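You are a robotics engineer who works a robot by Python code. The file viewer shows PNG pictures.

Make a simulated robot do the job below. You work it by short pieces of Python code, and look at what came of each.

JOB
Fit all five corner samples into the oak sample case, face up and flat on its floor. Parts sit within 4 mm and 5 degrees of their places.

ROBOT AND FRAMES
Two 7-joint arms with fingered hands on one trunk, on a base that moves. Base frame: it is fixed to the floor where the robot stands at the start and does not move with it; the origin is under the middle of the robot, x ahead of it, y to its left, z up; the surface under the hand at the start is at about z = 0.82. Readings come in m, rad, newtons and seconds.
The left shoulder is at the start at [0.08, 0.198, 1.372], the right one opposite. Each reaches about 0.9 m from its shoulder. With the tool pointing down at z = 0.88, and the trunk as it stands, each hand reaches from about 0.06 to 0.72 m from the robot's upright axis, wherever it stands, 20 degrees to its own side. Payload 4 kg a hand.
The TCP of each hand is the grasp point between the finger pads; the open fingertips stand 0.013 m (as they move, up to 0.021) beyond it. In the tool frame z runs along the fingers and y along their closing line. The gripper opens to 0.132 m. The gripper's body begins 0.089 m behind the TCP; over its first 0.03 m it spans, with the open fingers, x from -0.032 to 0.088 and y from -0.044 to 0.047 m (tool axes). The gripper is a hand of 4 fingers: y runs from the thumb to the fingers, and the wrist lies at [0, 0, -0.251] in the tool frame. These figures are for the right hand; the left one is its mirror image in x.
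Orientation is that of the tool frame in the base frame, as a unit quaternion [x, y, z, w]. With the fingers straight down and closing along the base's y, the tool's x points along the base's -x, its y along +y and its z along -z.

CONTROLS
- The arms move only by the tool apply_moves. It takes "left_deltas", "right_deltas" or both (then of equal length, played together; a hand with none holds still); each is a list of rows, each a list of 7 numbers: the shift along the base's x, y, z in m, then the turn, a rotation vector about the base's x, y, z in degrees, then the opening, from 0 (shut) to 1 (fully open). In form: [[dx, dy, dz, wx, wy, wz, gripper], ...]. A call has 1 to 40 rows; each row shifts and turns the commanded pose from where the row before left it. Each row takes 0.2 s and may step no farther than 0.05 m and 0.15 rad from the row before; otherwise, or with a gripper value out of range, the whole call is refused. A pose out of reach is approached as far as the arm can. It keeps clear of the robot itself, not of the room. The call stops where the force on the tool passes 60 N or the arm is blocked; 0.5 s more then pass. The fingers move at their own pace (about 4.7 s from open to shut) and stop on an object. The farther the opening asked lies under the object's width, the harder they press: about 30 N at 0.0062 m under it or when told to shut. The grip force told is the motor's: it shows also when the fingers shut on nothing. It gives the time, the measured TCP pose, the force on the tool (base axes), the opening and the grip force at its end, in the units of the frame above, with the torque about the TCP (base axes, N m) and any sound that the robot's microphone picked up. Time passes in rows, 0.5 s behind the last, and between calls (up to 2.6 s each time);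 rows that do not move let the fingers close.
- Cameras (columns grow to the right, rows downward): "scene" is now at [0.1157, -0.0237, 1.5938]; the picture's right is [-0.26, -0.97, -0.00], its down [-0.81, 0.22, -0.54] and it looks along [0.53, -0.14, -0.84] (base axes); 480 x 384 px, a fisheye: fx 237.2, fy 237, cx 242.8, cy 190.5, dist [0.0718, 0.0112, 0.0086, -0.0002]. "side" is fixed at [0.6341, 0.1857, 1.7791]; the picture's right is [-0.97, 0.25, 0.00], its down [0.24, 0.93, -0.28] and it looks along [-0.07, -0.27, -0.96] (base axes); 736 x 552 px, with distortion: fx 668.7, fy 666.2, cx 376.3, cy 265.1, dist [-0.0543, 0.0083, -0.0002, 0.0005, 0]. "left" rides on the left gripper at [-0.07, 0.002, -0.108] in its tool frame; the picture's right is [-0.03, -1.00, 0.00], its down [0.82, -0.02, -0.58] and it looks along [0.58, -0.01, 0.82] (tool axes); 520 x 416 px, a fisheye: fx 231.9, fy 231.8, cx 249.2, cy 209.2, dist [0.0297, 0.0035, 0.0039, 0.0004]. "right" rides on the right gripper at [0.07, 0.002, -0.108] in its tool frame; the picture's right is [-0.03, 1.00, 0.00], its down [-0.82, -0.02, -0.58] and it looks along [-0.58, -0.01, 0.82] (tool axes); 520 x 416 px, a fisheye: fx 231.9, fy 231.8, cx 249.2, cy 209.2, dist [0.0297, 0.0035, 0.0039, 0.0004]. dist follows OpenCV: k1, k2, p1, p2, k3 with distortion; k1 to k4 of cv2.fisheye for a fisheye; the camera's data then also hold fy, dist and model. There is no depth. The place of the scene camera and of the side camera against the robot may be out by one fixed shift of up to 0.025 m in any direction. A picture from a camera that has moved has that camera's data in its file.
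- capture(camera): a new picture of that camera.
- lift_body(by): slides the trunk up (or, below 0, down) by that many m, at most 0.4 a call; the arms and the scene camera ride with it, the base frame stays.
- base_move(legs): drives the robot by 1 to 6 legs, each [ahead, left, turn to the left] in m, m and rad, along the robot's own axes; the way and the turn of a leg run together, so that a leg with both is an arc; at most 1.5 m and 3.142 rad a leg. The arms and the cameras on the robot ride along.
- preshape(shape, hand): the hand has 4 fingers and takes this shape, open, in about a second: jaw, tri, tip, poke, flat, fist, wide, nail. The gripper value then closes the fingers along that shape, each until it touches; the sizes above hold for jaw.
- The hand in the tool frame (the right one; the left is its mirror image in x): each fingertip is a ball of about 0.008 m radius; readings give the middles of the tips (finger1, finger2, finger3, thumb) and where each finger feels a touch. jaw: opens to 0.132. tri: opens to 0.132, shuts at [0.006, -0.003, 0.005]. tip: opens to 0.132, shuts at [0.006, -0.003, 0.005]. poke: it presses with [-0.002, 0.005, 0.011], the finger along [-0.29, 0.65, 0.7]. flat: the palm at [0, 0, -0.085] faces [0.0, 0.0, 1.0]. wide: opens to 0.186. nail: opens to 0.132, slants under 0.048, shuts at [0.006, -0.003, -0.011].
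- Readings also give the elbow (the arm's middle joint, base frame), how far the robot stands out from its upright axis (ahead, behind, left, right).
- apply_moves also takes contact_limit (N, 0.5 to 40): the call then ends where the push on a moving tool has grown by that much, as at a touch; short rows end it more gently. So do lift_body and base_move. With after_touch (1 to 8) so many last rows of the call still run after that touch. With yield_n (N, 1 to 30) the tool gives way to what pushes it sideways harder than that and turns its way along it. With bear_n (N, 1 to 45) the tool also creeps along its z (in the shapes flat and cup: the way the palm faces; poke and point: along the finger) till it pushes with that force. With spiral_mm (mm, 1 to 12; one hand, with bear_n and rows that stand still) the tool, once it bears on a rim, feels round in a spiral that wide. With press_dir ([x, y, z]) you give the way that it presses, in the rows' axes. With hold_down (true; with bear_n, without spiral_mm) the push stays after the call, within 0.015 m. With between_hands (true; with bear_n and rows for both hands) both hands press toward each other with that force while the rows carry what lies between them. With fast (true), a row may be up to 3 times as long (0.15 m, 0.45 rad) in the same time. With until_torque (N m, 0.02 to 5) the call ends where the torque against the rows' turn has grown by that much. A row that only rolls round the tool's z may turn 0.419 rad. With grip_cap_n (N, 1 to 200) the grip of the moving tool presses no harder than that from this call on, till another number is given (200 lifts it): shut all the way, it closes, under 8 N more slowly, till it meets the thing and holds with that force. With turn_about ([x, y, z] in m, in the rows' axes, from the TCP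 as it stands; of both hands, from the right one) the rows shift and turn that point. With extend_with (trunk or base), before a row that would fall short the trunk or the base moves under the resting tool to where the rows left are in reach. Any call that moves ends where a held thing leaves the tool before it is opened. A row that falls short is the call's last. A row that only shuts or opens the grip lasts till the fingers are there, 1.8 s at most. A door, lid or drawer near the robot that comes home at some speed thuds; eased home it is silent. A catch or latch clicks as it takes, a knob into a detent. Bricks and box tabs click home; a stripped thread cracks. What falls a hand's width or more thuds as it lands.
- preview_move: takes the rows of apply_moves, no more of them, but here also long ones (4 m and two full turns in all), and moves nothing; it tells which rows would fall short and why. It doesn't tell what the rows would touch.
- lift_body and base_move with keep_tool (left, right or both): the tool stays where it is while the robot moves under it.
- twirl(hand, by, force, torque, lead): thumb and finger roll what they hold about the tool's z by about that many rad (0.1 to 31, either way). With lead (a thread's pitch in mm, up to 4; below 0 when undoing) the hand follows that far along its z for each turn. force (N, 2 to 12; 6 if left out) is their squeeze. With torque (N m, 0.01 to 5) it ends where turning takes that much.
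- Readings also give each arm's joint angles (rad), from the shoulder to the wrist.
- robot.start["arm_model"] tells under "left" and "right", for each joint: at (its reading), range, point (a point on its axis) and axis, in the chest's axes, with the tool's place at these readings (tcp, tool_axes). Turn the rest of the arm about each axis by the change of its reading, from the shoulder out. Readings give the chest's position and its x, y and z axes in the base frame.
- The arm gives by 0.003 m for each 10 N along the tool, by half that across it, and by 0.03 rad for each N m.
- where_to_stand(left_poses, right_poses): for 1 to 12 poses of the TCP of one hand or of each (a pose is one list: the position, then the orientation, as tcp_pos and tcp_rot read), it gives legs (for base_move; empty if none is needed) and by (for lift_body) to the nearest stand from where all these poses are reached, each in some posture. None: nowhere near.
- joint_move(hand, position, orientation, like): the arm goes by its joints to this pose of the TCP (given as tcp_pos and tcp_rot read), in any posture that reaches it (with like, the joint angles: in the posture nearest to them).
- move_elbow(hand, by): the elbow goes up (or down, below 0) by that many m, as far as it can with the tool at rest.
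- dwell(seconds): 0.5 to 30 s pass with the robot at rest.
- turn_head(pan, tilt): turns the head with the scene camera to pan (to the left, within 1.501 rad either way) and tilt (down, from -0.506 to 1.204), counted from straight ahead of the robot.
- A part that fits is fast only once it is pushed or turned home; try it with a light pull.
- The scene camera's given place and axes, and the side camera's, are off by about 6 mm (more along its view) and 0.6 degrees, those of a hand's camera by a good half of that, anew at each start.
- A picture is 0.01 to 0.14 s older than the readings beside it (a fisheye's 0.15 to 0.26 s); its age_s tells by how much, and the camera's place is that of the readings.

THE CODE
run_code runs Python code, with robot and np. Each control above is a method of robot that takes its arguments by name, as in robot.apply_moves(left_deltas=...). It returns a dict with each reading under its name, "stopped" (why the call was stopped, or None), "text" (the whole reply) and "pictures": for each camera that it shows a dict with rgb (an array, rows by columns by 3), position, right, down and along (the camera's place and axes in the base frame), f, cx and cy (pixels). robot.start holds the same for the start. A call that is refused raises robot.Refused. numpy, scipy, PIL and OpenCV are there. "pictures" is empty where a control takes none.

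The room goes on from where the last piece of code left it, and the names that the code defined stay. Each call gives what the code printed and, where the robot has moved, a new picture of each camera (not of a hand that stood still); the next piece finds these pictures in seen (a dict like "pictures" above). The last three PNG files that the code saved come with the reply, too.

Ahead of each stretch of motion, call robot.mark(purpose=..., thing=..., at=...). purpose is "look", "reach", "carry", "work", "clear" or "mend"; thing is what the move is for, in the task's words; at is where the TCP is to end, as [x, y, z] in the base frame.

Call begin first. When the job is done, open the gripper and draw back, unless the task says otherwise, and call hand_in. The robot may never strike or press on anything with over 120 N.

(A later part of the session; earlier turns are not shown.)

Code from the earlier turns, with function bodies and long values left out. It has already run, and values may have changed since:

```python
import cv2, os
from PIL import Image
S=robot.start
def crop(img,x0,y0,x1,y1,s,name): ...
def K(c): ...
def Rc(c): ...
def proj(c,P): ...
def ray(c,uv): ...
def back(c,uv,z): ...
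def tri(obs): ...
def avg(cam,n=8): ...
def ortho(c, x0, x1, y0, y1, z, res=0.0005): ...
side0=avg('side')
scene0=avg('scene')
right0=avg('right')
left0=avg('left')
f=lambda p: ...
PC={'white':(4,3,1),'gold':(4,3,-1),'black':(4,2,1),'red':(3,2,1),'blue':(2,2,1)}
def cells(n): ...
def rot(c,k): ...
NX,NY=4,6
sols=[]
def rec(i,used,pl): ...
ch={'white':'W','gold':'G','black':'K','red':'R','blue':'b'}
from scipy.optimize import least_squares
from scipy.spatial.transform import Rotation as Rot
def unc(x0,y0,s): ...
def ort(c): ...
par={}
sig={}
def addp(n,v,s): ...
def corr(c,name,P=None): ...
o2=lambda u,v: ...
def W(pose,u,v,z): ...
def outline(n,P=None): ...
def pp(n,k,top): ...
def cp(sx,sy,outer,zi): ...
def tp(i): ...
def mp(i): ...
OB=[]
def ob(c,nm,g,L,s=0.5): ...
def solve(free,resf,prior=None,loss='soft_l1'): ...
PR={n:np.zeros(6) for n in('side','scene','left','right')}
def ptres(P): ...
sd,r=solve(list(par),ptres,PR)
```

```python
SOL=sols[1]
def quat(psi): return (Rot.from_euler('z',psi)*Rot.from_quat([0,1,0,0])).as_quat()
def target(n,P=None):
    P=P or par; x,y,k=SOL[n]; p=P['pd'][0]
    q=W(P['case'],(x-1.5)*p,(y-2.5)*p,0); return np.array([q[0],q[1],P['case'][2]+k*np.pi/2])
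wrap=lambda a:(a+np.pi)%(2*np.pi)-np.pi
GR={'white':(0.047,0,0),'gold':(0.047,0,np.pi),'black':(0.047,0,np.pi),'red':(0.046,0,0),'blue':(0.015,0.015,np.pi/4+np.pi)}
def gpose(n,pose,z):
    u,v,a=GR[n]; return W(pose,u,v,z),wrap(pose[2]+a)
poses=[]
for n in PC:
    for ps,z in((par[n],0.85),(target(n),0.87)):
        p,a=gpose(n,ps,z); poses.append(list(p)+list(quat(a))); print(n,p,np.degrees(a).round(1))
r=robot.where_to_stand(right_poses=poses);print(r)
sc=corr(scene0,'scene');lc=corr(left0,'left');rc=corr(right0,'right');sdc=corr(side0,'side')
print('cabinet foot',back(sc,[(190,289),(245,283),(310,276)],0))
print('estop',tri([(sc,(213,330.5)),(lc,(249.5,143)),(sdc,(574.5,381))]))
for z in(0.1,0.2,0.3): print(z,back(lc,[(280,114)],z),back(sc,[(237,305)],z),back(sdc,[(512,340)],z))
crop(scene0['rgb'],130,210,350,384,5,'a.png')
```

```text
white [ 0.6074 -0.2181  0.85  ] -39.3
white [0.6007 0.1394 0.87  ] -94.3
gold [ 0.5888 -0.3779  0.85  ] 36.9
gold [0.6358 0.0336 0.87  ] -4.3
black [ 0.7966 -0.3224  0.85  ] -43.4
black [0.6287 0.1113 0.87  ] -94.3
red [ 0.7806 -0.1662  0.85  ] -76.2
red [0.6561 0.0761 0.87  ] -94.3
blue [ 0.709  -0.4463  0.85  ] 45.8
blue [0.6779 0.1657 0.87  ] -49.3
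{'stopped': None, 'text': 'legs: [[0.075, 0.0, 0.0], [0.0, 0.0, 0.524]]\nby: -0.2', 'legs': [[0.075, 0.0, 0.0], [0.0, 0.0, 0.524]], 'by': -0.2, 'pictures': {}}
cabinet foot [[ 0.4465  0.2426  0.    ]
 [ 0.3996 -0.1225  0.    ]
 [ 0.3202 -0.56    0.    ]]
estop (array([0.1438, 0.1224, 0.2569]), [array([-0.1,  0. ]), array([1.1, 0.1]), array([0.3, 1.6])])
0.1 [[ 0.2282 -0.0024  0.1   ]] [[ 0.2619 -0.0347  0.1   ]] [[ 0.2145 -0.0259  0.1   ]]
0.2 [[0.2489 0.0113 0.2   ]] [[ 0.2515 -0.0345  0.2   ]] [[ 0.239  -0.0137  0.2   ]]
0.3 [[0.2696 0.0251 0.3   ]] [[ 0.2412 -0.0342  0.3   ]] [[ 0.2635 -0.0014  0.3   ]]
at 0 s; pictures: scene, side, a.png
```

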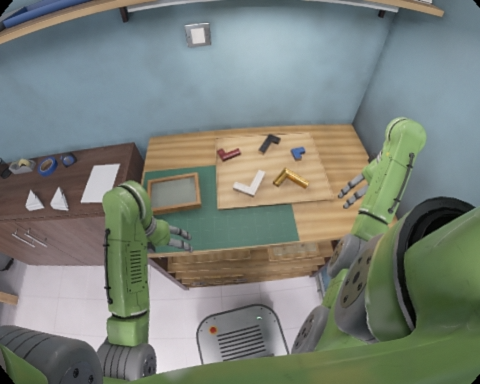

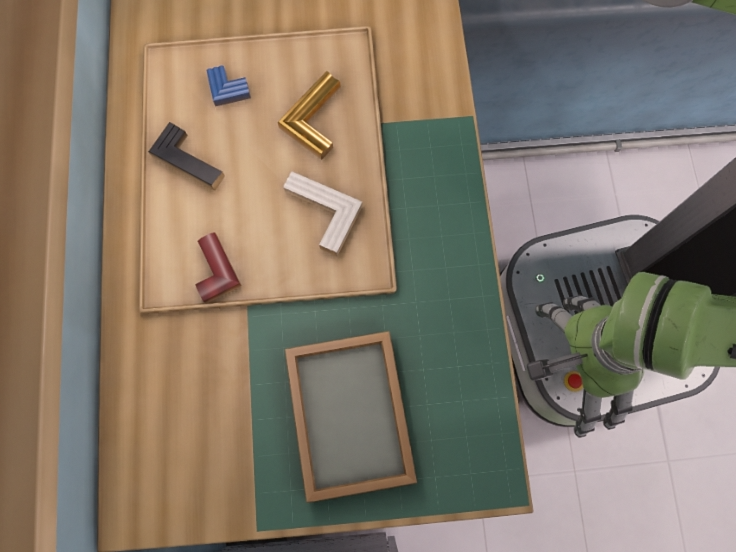

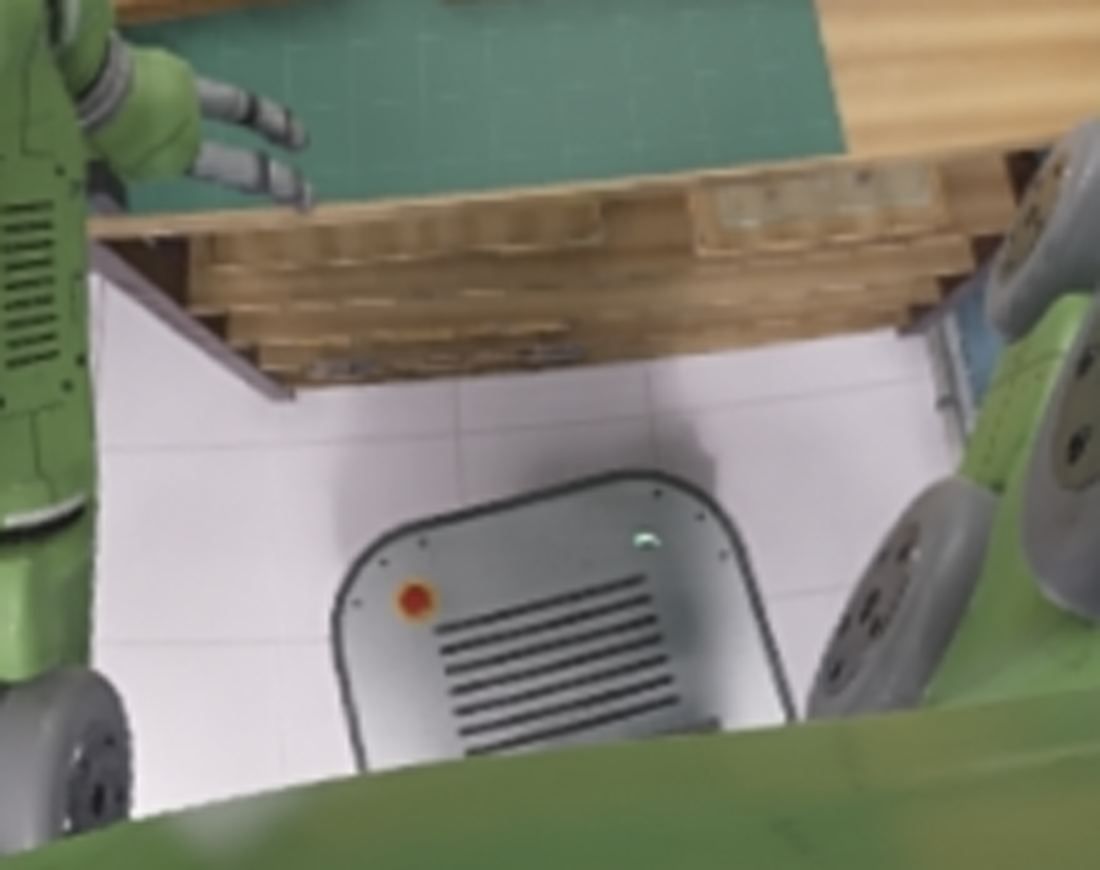

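```python
def grid(im,x0,x1,y0,y1,res,st):
    im=im.copy()
    for x in np.arange(np.ceil(x0/st)*st,x1,st):
        v=int(round((x1-x)/res)); cv2.line(im,(0,v),(im.shape[1],v),(255,255,0),1); cv2.putText(im,'%.2f'%x,(2,v-2),0,0.4,(255,0,0))
    for y in np.arange(np.ceil(y0/st)*st,y1,st):
        u=int(round((y1-y)/res)); cv2.line(im,(u,0),(u,im.shape[0]),(255,255,0),1); cv2.putText(im,'%.2f'%y,(u+2,12),0,0.4,(255,0,0))
    return im
B=(-0.1,0.55,-0.45,0.4)
Image.fromarray(np.vstack([np.hstack([grid(ortho(c,*B,z,0.0012),*B,0.0012,0.1) for c,z in row]) for row in (((lc,0.24),(sc,0.24)),((sdc,0.05),(sc,0.08)))])).save('a.png')
```

```text
at 0 s; pictures: a.png
```

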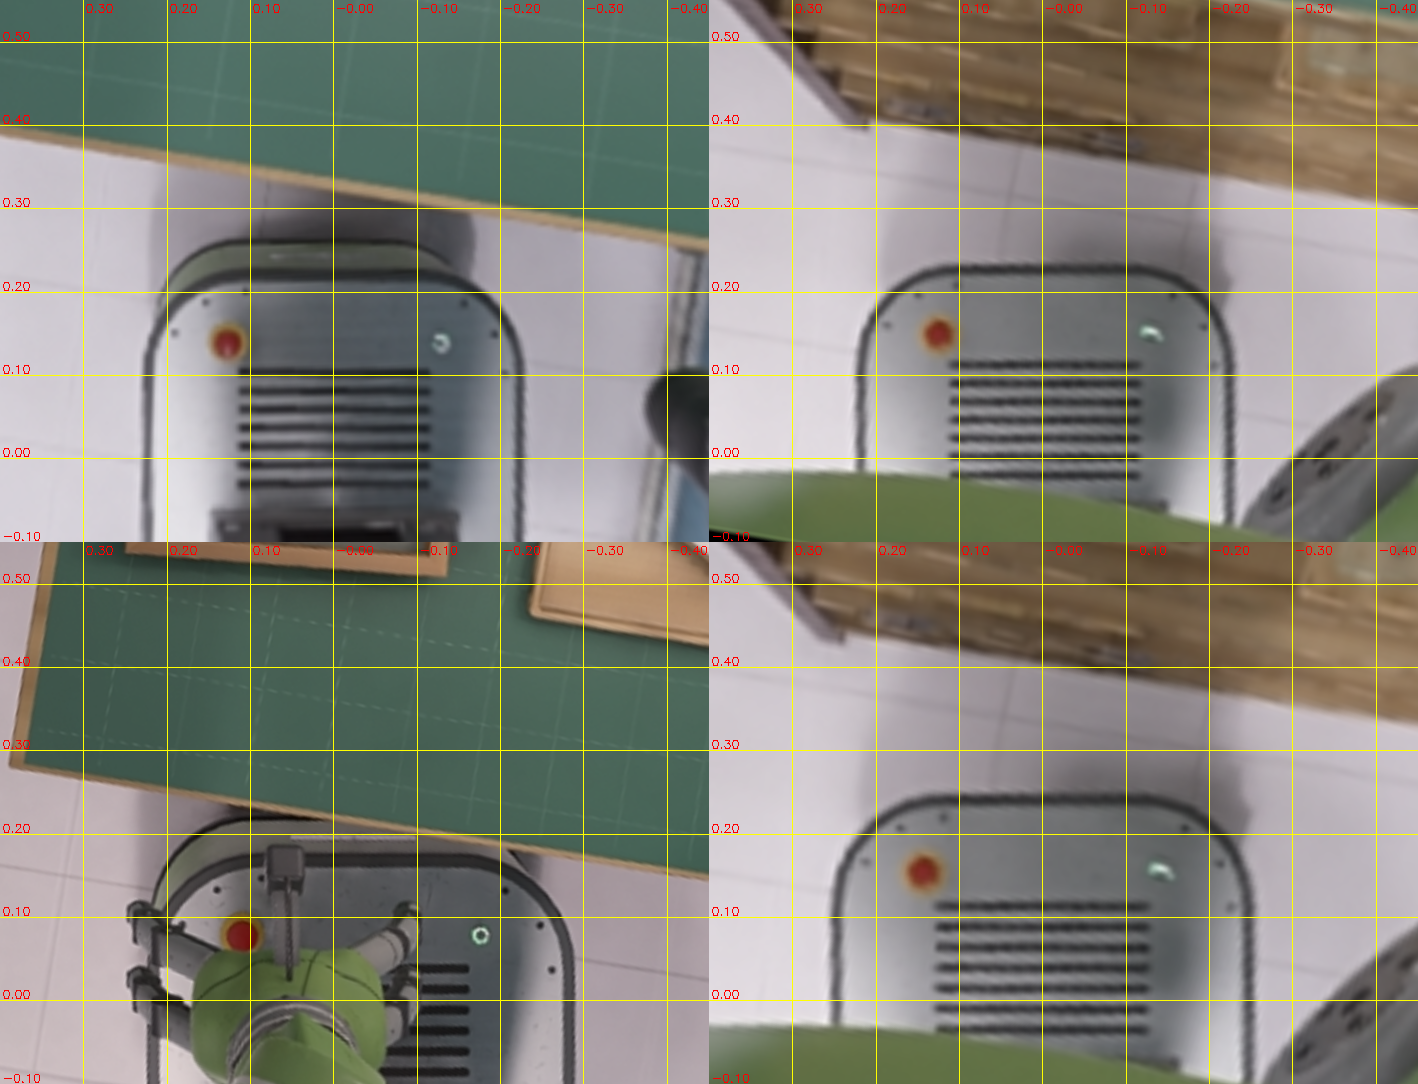

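```python
AM=S['arm_model']['right']
def fk(q):
    R=np.eye(3);t=np.zeros(3);pts=[]
    for i in range(7):
        p=np.array(AM['point'][i]);pts.append(R@p+t)
        Ri=Rot.from_rotvec(np.array(AM['axis'][i])*(q[i]-AM['at'][i])).as_matrix()
        t=R@(p-Ri@p)+t;R=R@Ri
    return R@np.array(AM['tcp'])+t,R@np.array(AM['tool_axes']).T,pts
lo,hi=np.array(AM['range']).T
def ik(p,psi,stand,q0):
    Rb=Rot.from_euler('z',stand[3]).as_matrix(); pt=Rb.T@(p-stand[:3]); Rt=Rb.T@Rot.from_quat(quat(psi)).as_matrix()
    def f(q):
        a,R,_=fk(q); return np.r_[(a-pt)*100,Rot.from_matrix(R@Rt.T).as_rotvec()*30,(q-q0)*0.02]
    r=least_squares(f,np.clip(q0,lo+1e-3,hi-1e-3),bounds=(lo,hi)); return r.x,np.linalg.norm(r.fun[:3])*10,np.degrees(np.linalg.norm(r.fun[3:6])/30),Rb@fk(r.x)[2][3]+stand[:3]
st=np.array([0.06,0,1.3726-0.13,np.radians(25)]);q=np.array(AM['at'])
for n in ('gold','white','black','red','blue'):
    for ps,z in((par[n],0.85),(par[n],0.92),(target(n),0.92),(target(n),0.87)):
        p,a=gpose(n,ps,z); q,e,ea,el=ik(p,a,st,q); print(n,z,q.round(2),round(e,1),round(ea,1),el.round(3))
```

```text
gold 0.85 [ 0.99 -0.11  1.15  0.91  2.12  2.54 -0.65] 0.0 0.0 [ 0.337 -0.221  1.022]
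gold 0.92 [ 0.99 -0.13  1.46  0.69  1.98  2.72 -0.8 ] 0.0 0.0 [ 0.342 -0.224  1.072]
gold 0.92 [0.04 0.   1.27 0.79 1.85 2.86 0.75] 0.0 0.0 [ 0.372 -0.078  1.06 ]
gold 0.87 [0.04 0.02 1.03 0.96 1.99 2.7  0.9 ] 0.0 0.0 [ 0.368 -0.08   1.023]
white 0.85 [ 0.62 -0.25  1.13  1.15  1.96  2.73  0.9 ] 0.0 0.0 [ 0.322 -0.165  1.   ]
white 0.92 [ 0.62 -0.34  1.55  0.85  1.84  2.86  0.78] 0.0 0.0 [ 0.326 -0.166  1.06 ]
white 0.92 [-0.2   0.13  1.12  0.8   1.85  2.86  2.55] 0.0 0.0 [ 0.37 -0.03  1.06]
white 0.87 [-0.2   0.15  0.9   0.96  2.    2.69  2.71] 0.0 0.0 [ 0.366 -0.033  1.024]
black 0.85 [0.73 0.9  0.3  0.45 2.46 2.03 1.36] 0.0 0.0 [ 0.503 -0.233  1.113]
black 0.92 [0.73 0.89 0.49 0.39 2.35 2.23 1.24] 0.0 0.0 [ 0.504 -0.233  1.143]
black 0.92 [-0.12  0.18  1.07  0.81  1.85  2.86  2.47] 0.0 0.0 [ 0.385 -0.039  1.06 ]
black 0.87 [-0.12  0.19  0.85  0.97  2.    2.69  2.63] 0.0 0.0 [ 0.381 -0.042  1.025]
red 0.85 [0.47 0.59 0.54 0.67 2.32 2.27 2.04] 0.0 0.0 [ 0.476 -0.155  1.065]
red 0.92 [0.47 0.6  0.74 0.57 2.18 2.47 1.9 ] 0.0 0.0 [ 0.481 -0.155  1.102]
red 0.92 [-0.03  0.21  1.05  0.79  1.88  2.82  2.42] 0.0 0.0 [ 0.399 -0.052  1.062]
red 0.87 [-0.03  0.22  0.84  0.93  2.04  2.65  2.57] 0.0 0.0 [ 0.394 -0.055  1.029]
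blue 0.85 [ 0.98  0.64  0.69  0.35  2.44  2.07 -0.48] 0.0 0.0 [ 0.447 -0.286  1.104]
blue 0.92 [ 0.98  0.67  0.86  0.26  2.34  2.24 -0.58] 0.0 0.0 [ 0.448 -0.287  1.141]
blue 0.92 [-0.15  0.65  0.47  0.91  1.95  2.75  1.83] 0.0 0.0 [0.437 0.004 1.068]
blue 0.87 [-0.15  0.65  0.32  0.98  2.13  2.53  2.01] 0.0 0.0 [0.431 0.    1.044]
at 0 s; pictures: none, as the robot has not moved
```

```python
def show(r):
    global last; last=r
    R=Rot.from_quat(r['right_tcp_rot'])*Rot.from_quat([0,1,0,0]).inv()
    print('t',r['time_s'],'stop',r['stopped'],'pos',np.array(r['right_tcp_pos']),'ypr',R.as_euler('ZYX',degrees=True).round(2),'F',r['right_contact_force'],'M',r['right_moment'],'w',r['right_gripper_width'],'g',r['right_grasp_force'])
    print('  tips',np.array(r['right_fingertips']).tolist())
robot.mark(purpose='reach',thing='gold corner sample',at=[0.589,-0.378,0.85])
r=robot.base_move(legs=[[0.061,-0.017,0.436]]);show(r);print(r['text'])
```

```text
t 2.2 stop None pos [ 0.5982 -0.2757  1.0314] ypr [26.13  0.2   0.16] F [0.6, 0.6, 0.0] M [-0.01, 0.01, -0.02] w 0.1318 g 0.1
  tips [[0.0176, 0.0739, 0.0049], [-0.0182, 0.0742, 0.0044], [-0.0181, -0.0733, 0.0054], [0.0187, -0.0742, 0.005]]
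time_s: 2.2
left_tcp_pos: [0.335, 0.2765, 0.9873]
left_tcp_rot: [-0.225, 0.974, 0.001, -0.001]
left_contact_force: [0.5, -0.4, -0.4]
left_moment: [0.02, -0.03, -0.03]
left_gripper_width: 0.1317
left_grasp_force: 0.0
left_shape: jaw
left_fingertips: [[-0.0184, 0.0739, 0.0055], [0.0179, 0.074, 0.0044], [0.0183, -0.0741, 0.0048], [-0.0179, -0.0739, 0.0051]]
left_joint angles: [-0.225, -0.859, 1.475, 1.381, 2.03, 2.658, -2.457]
left_elbow: [0.047, 0.2117, 1.1504]
right_tcp_pos: [0.5982, -0.2757, 1.0314]
right_tcp_rot: [-0.226, 0.974, 0.001, -0.002]
right_contact_force: [0.6, 0.6, 0.0]
right_moment: [-0.01, 0.01, -0.02]
right_gripper_width: 0.1318
right_grasp_force: 0.1
right_shape: jaw
right_fingertips: [[0.0176, 0.0739, 0.0049], [-0.0182, 0.0742, 0.0044], [-0.0181, -0.0733, 0.0054], [0.0187, -0.0742, 0.005]]
right_joint angles: [0.792, -0.34, 1.457, 0.942, 1.847, 2.861, -0.517]
right_elbow: [0.3267, -0.1828, 1.1715]
trunk travel left (down, up): [-0.781, 0.059]
robot x, y, heading: [0.06, -0.0012, 0.454]
stands out: [0.461, 0.275, 0.29, 0.564]
chest position: [0.0665, -0.0018, 1.3721]
chest axes: [[0.8984, 0.4392, -0.0018], [-0.4392, 0.8984, 0.0008], [0.002, 0.0001, 1.0]]
head pan, tilt: [-0.262, 0.995]
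at 2 s; pictures: scene, right, left, side
```

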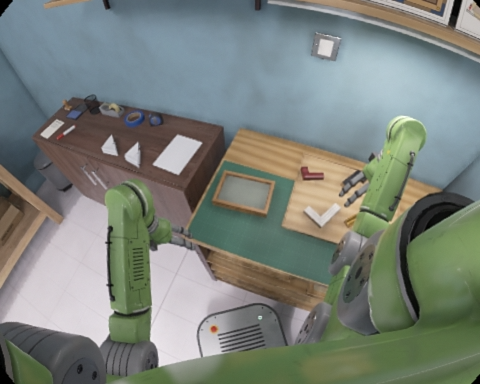

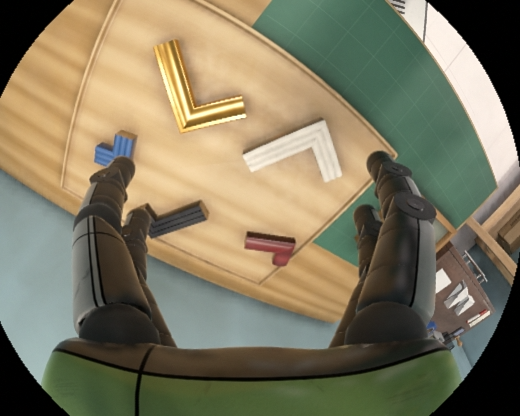

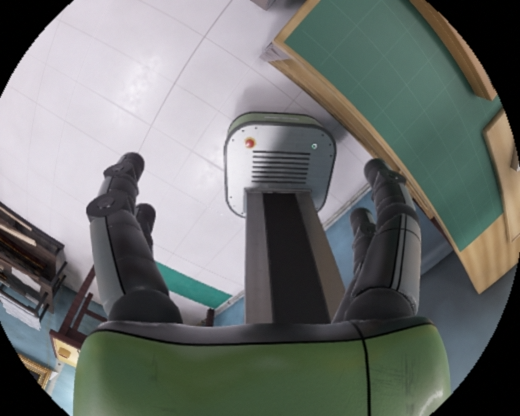

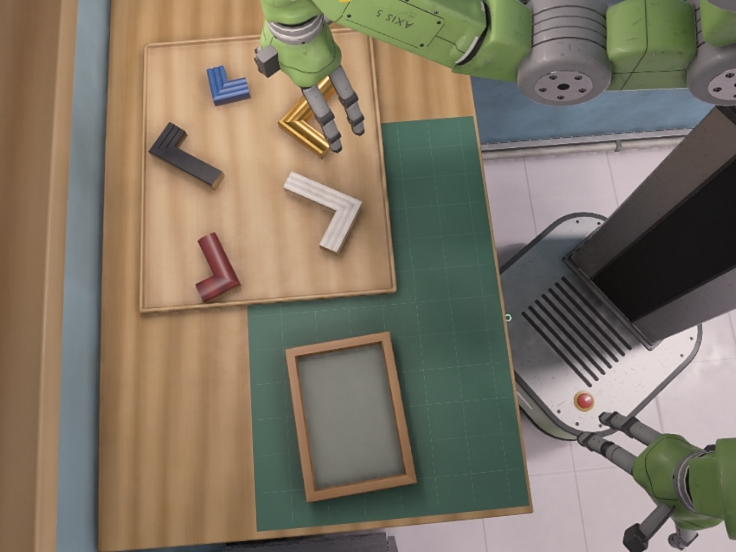

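```python
right1=avg('right');side1=avg('side');r1=last
r=robot.lift_body(by=-0.12);show(r);print(r['left_tcp_pos'],r['chest position'])
right2=avg('right');side2=avg('side');r2=last
crop(right1['rgb'],60,10,410,300,3.5,'a.png')
crop(right2['rgb'],0,30,520,360,3,'b.png')
```

```text
t 4.4 stop None pos [ 0.5974 -0.2761  0.9112] ypr [26.02  0.09  0.14] F [0.2, -0.1, 0.1] M [0.0, 0.01, -0.02] w 0.1318 g 0.0
  tips [[0.0176, 0.0739, 0.0049], [-0.0182, 0.0742, 0.0044], [-0.0181, -0.0733, 0.0054], [0.0187, -0.0742, 0.005]]
[0.3341, 0.2768, 0.8678] [0.0645, -0.0032, 1.2542]
at 4 s; pictures: scene, right, left, side, a.png, b.png
```

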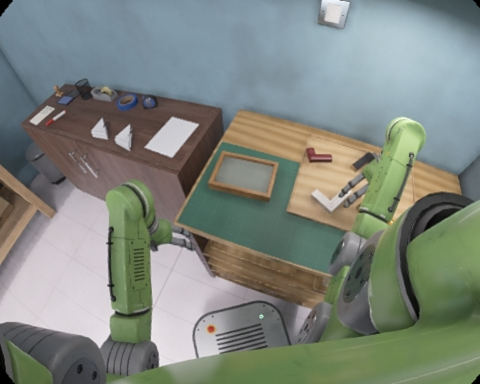

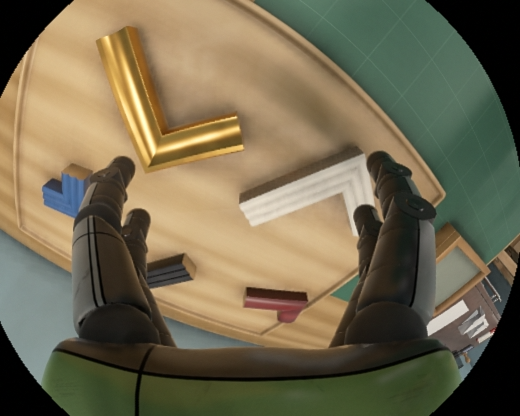

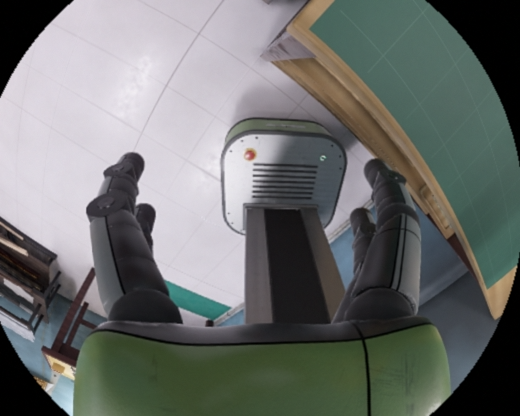

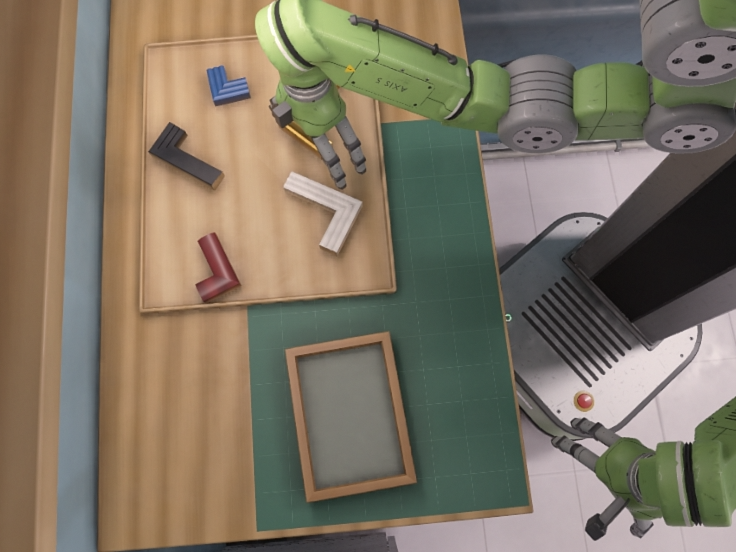

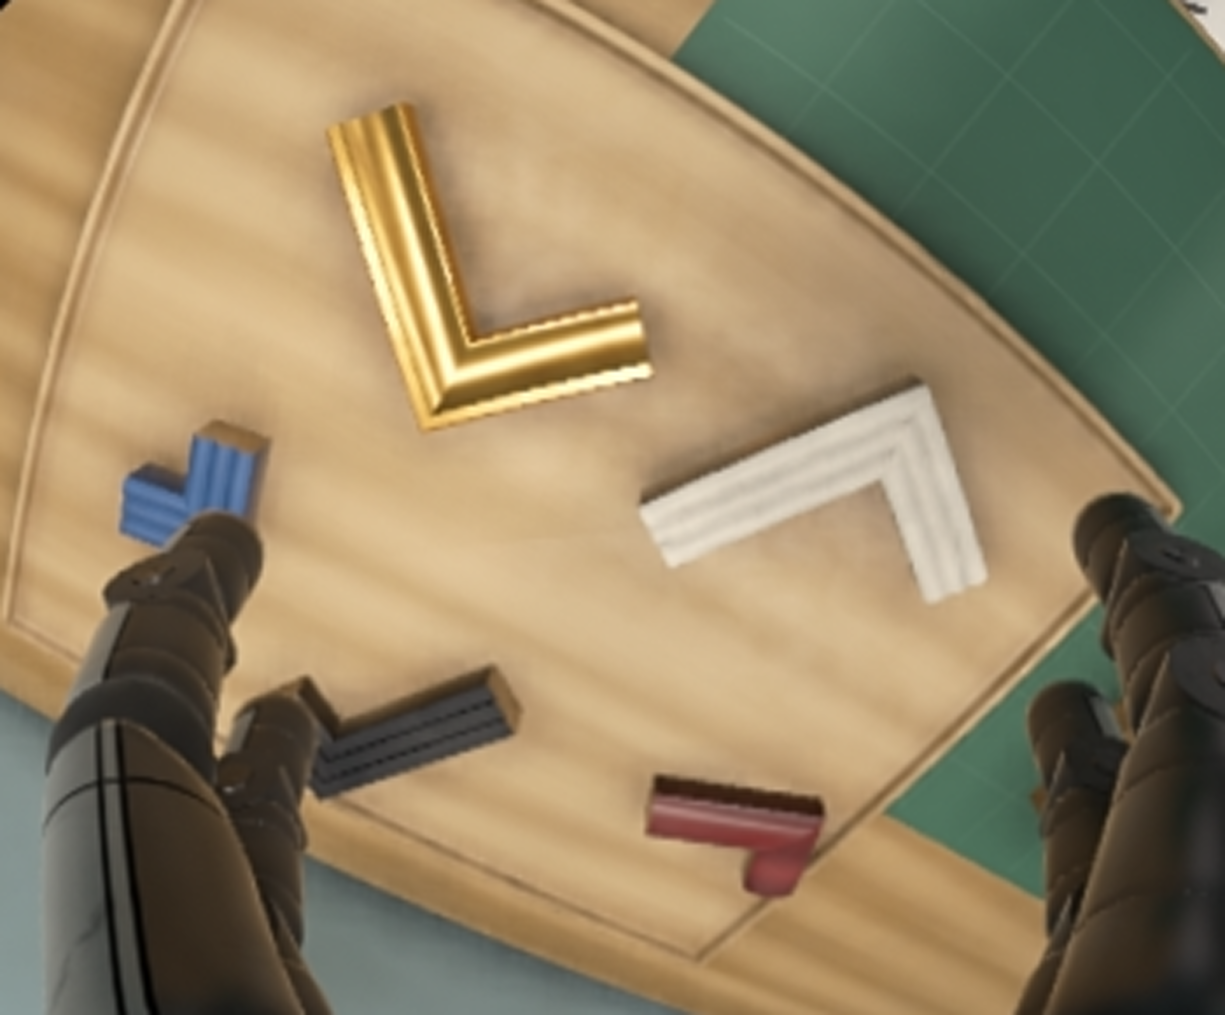

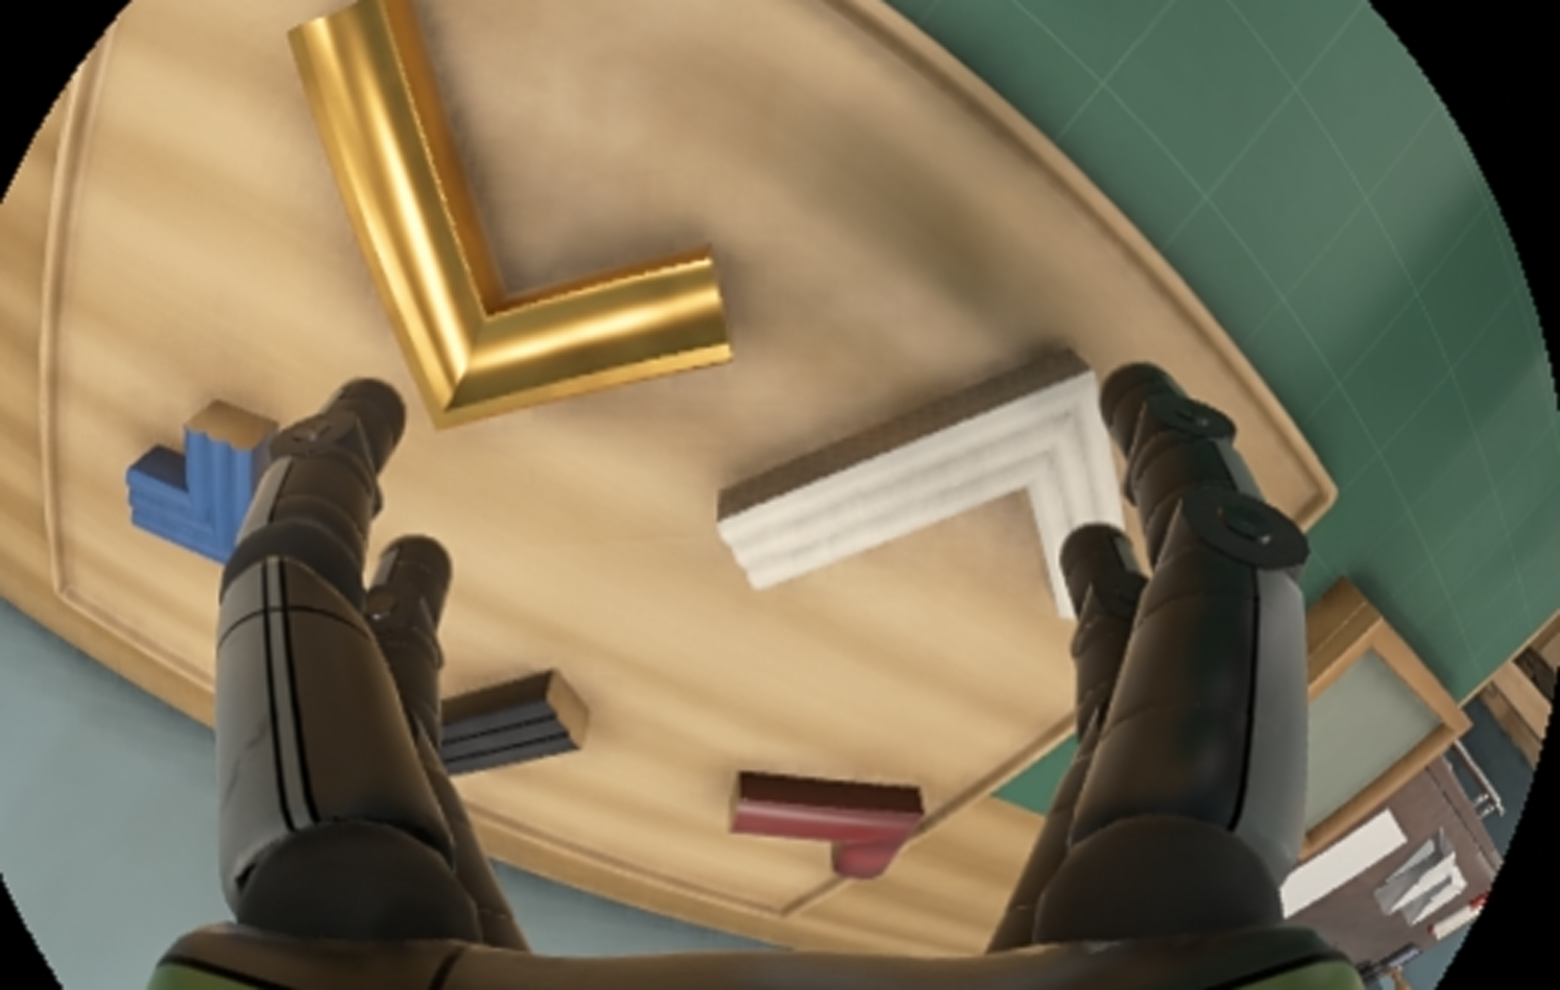

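```python
def tile(L,name,cols=None):
    ims=[cv2.resize(im[y0:y1,x0:x1],None,fx=s,fy=s,interpolation=cv2.INTER_CUBIC) for im,x0,y0,x1,y1,s in L]
    cols=cols or len(ims); h=max(i.shape[0] for i in ims); w=max(i.shape[1] for i in ims)
    out=np.zeros((h*((len(ims)+cols-1)//cols),w*cols,3),np.uint8)
    for k,i in enumerate(ims): out[k//cols*h:k//cols*h+i.shape[0],k%cols*w:k%cols*w+i.shape[1]]=i
    Image.fromarray(out).save(name)
I=right2['rgb']
tile([(I,35,155,105,225,8),(I,140,235,210,305,8),(I,238,270,312,330,7.5),(I,225,170,295,240,8),(I,85,15,155,85,8),(right0['rgb'],275,210,315,250,14)],'a.png',3)
def toolR(r): return Rot.from_quat(r['right_tcp_rot']).as_matrix()
for c,r in((right0,S),(right1,r1),(right2,r2)):
    print((c['position']-r['right_tcp_pos'])@toolR(r),(toolR(r).T@Rc(c)).ravel())
im=cv2.resize((255*(I/255.)**0.6).astype(np.uint8),None,fx=8,fy=8,interpolation=cv2.INTER_CUBIC)
for t in r2['right_fingertips']:
    Pw=np.array(r2['right_tcp_pos'])+toolR(r2)@t
    d=Pw-right2['position'];D=np.linalg.norm(d);d/=D;a=np.cross(d,[0,0,1]);a/=np.linalg.norm(a);b=np.cross(d,a)
    pts=proj(right2,[Pw+0.008*(a*np.cos(k)+b*np.sin(k)) for k in np.linspace(0,6.28,40)])
    cv2.polylines(im,[((pts+.5)*8).astype(np.int32)],True,(255,0,0),1)
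tile([(im,80*8,140*8,170*8,250*8,1),(im,340*8,140*8,430*8,250*8,1)],'b.png')
```

```text
[ 0.0687  0.0031 -0.1087] [-0.0253 -0.8163 -0.577   0.9997 -0.0203 -0.0152  0.0007 -0.5772  0.8166]
[ 0.0687  0.0016 -0.1088] [-0.027  -0.8155 -0.5781  0.9996 -0.0225 -0.0149 -0.0009 -0.5783  0.8158]
[ 0.0694  0.0027 -0.1096] [-0.0245 -0.8173 -0.5756  0.9997 -0.0196 -0.0147  0.0007 -0.5758  0.8176]
at 4 s; pictures: a.png, b.png
```

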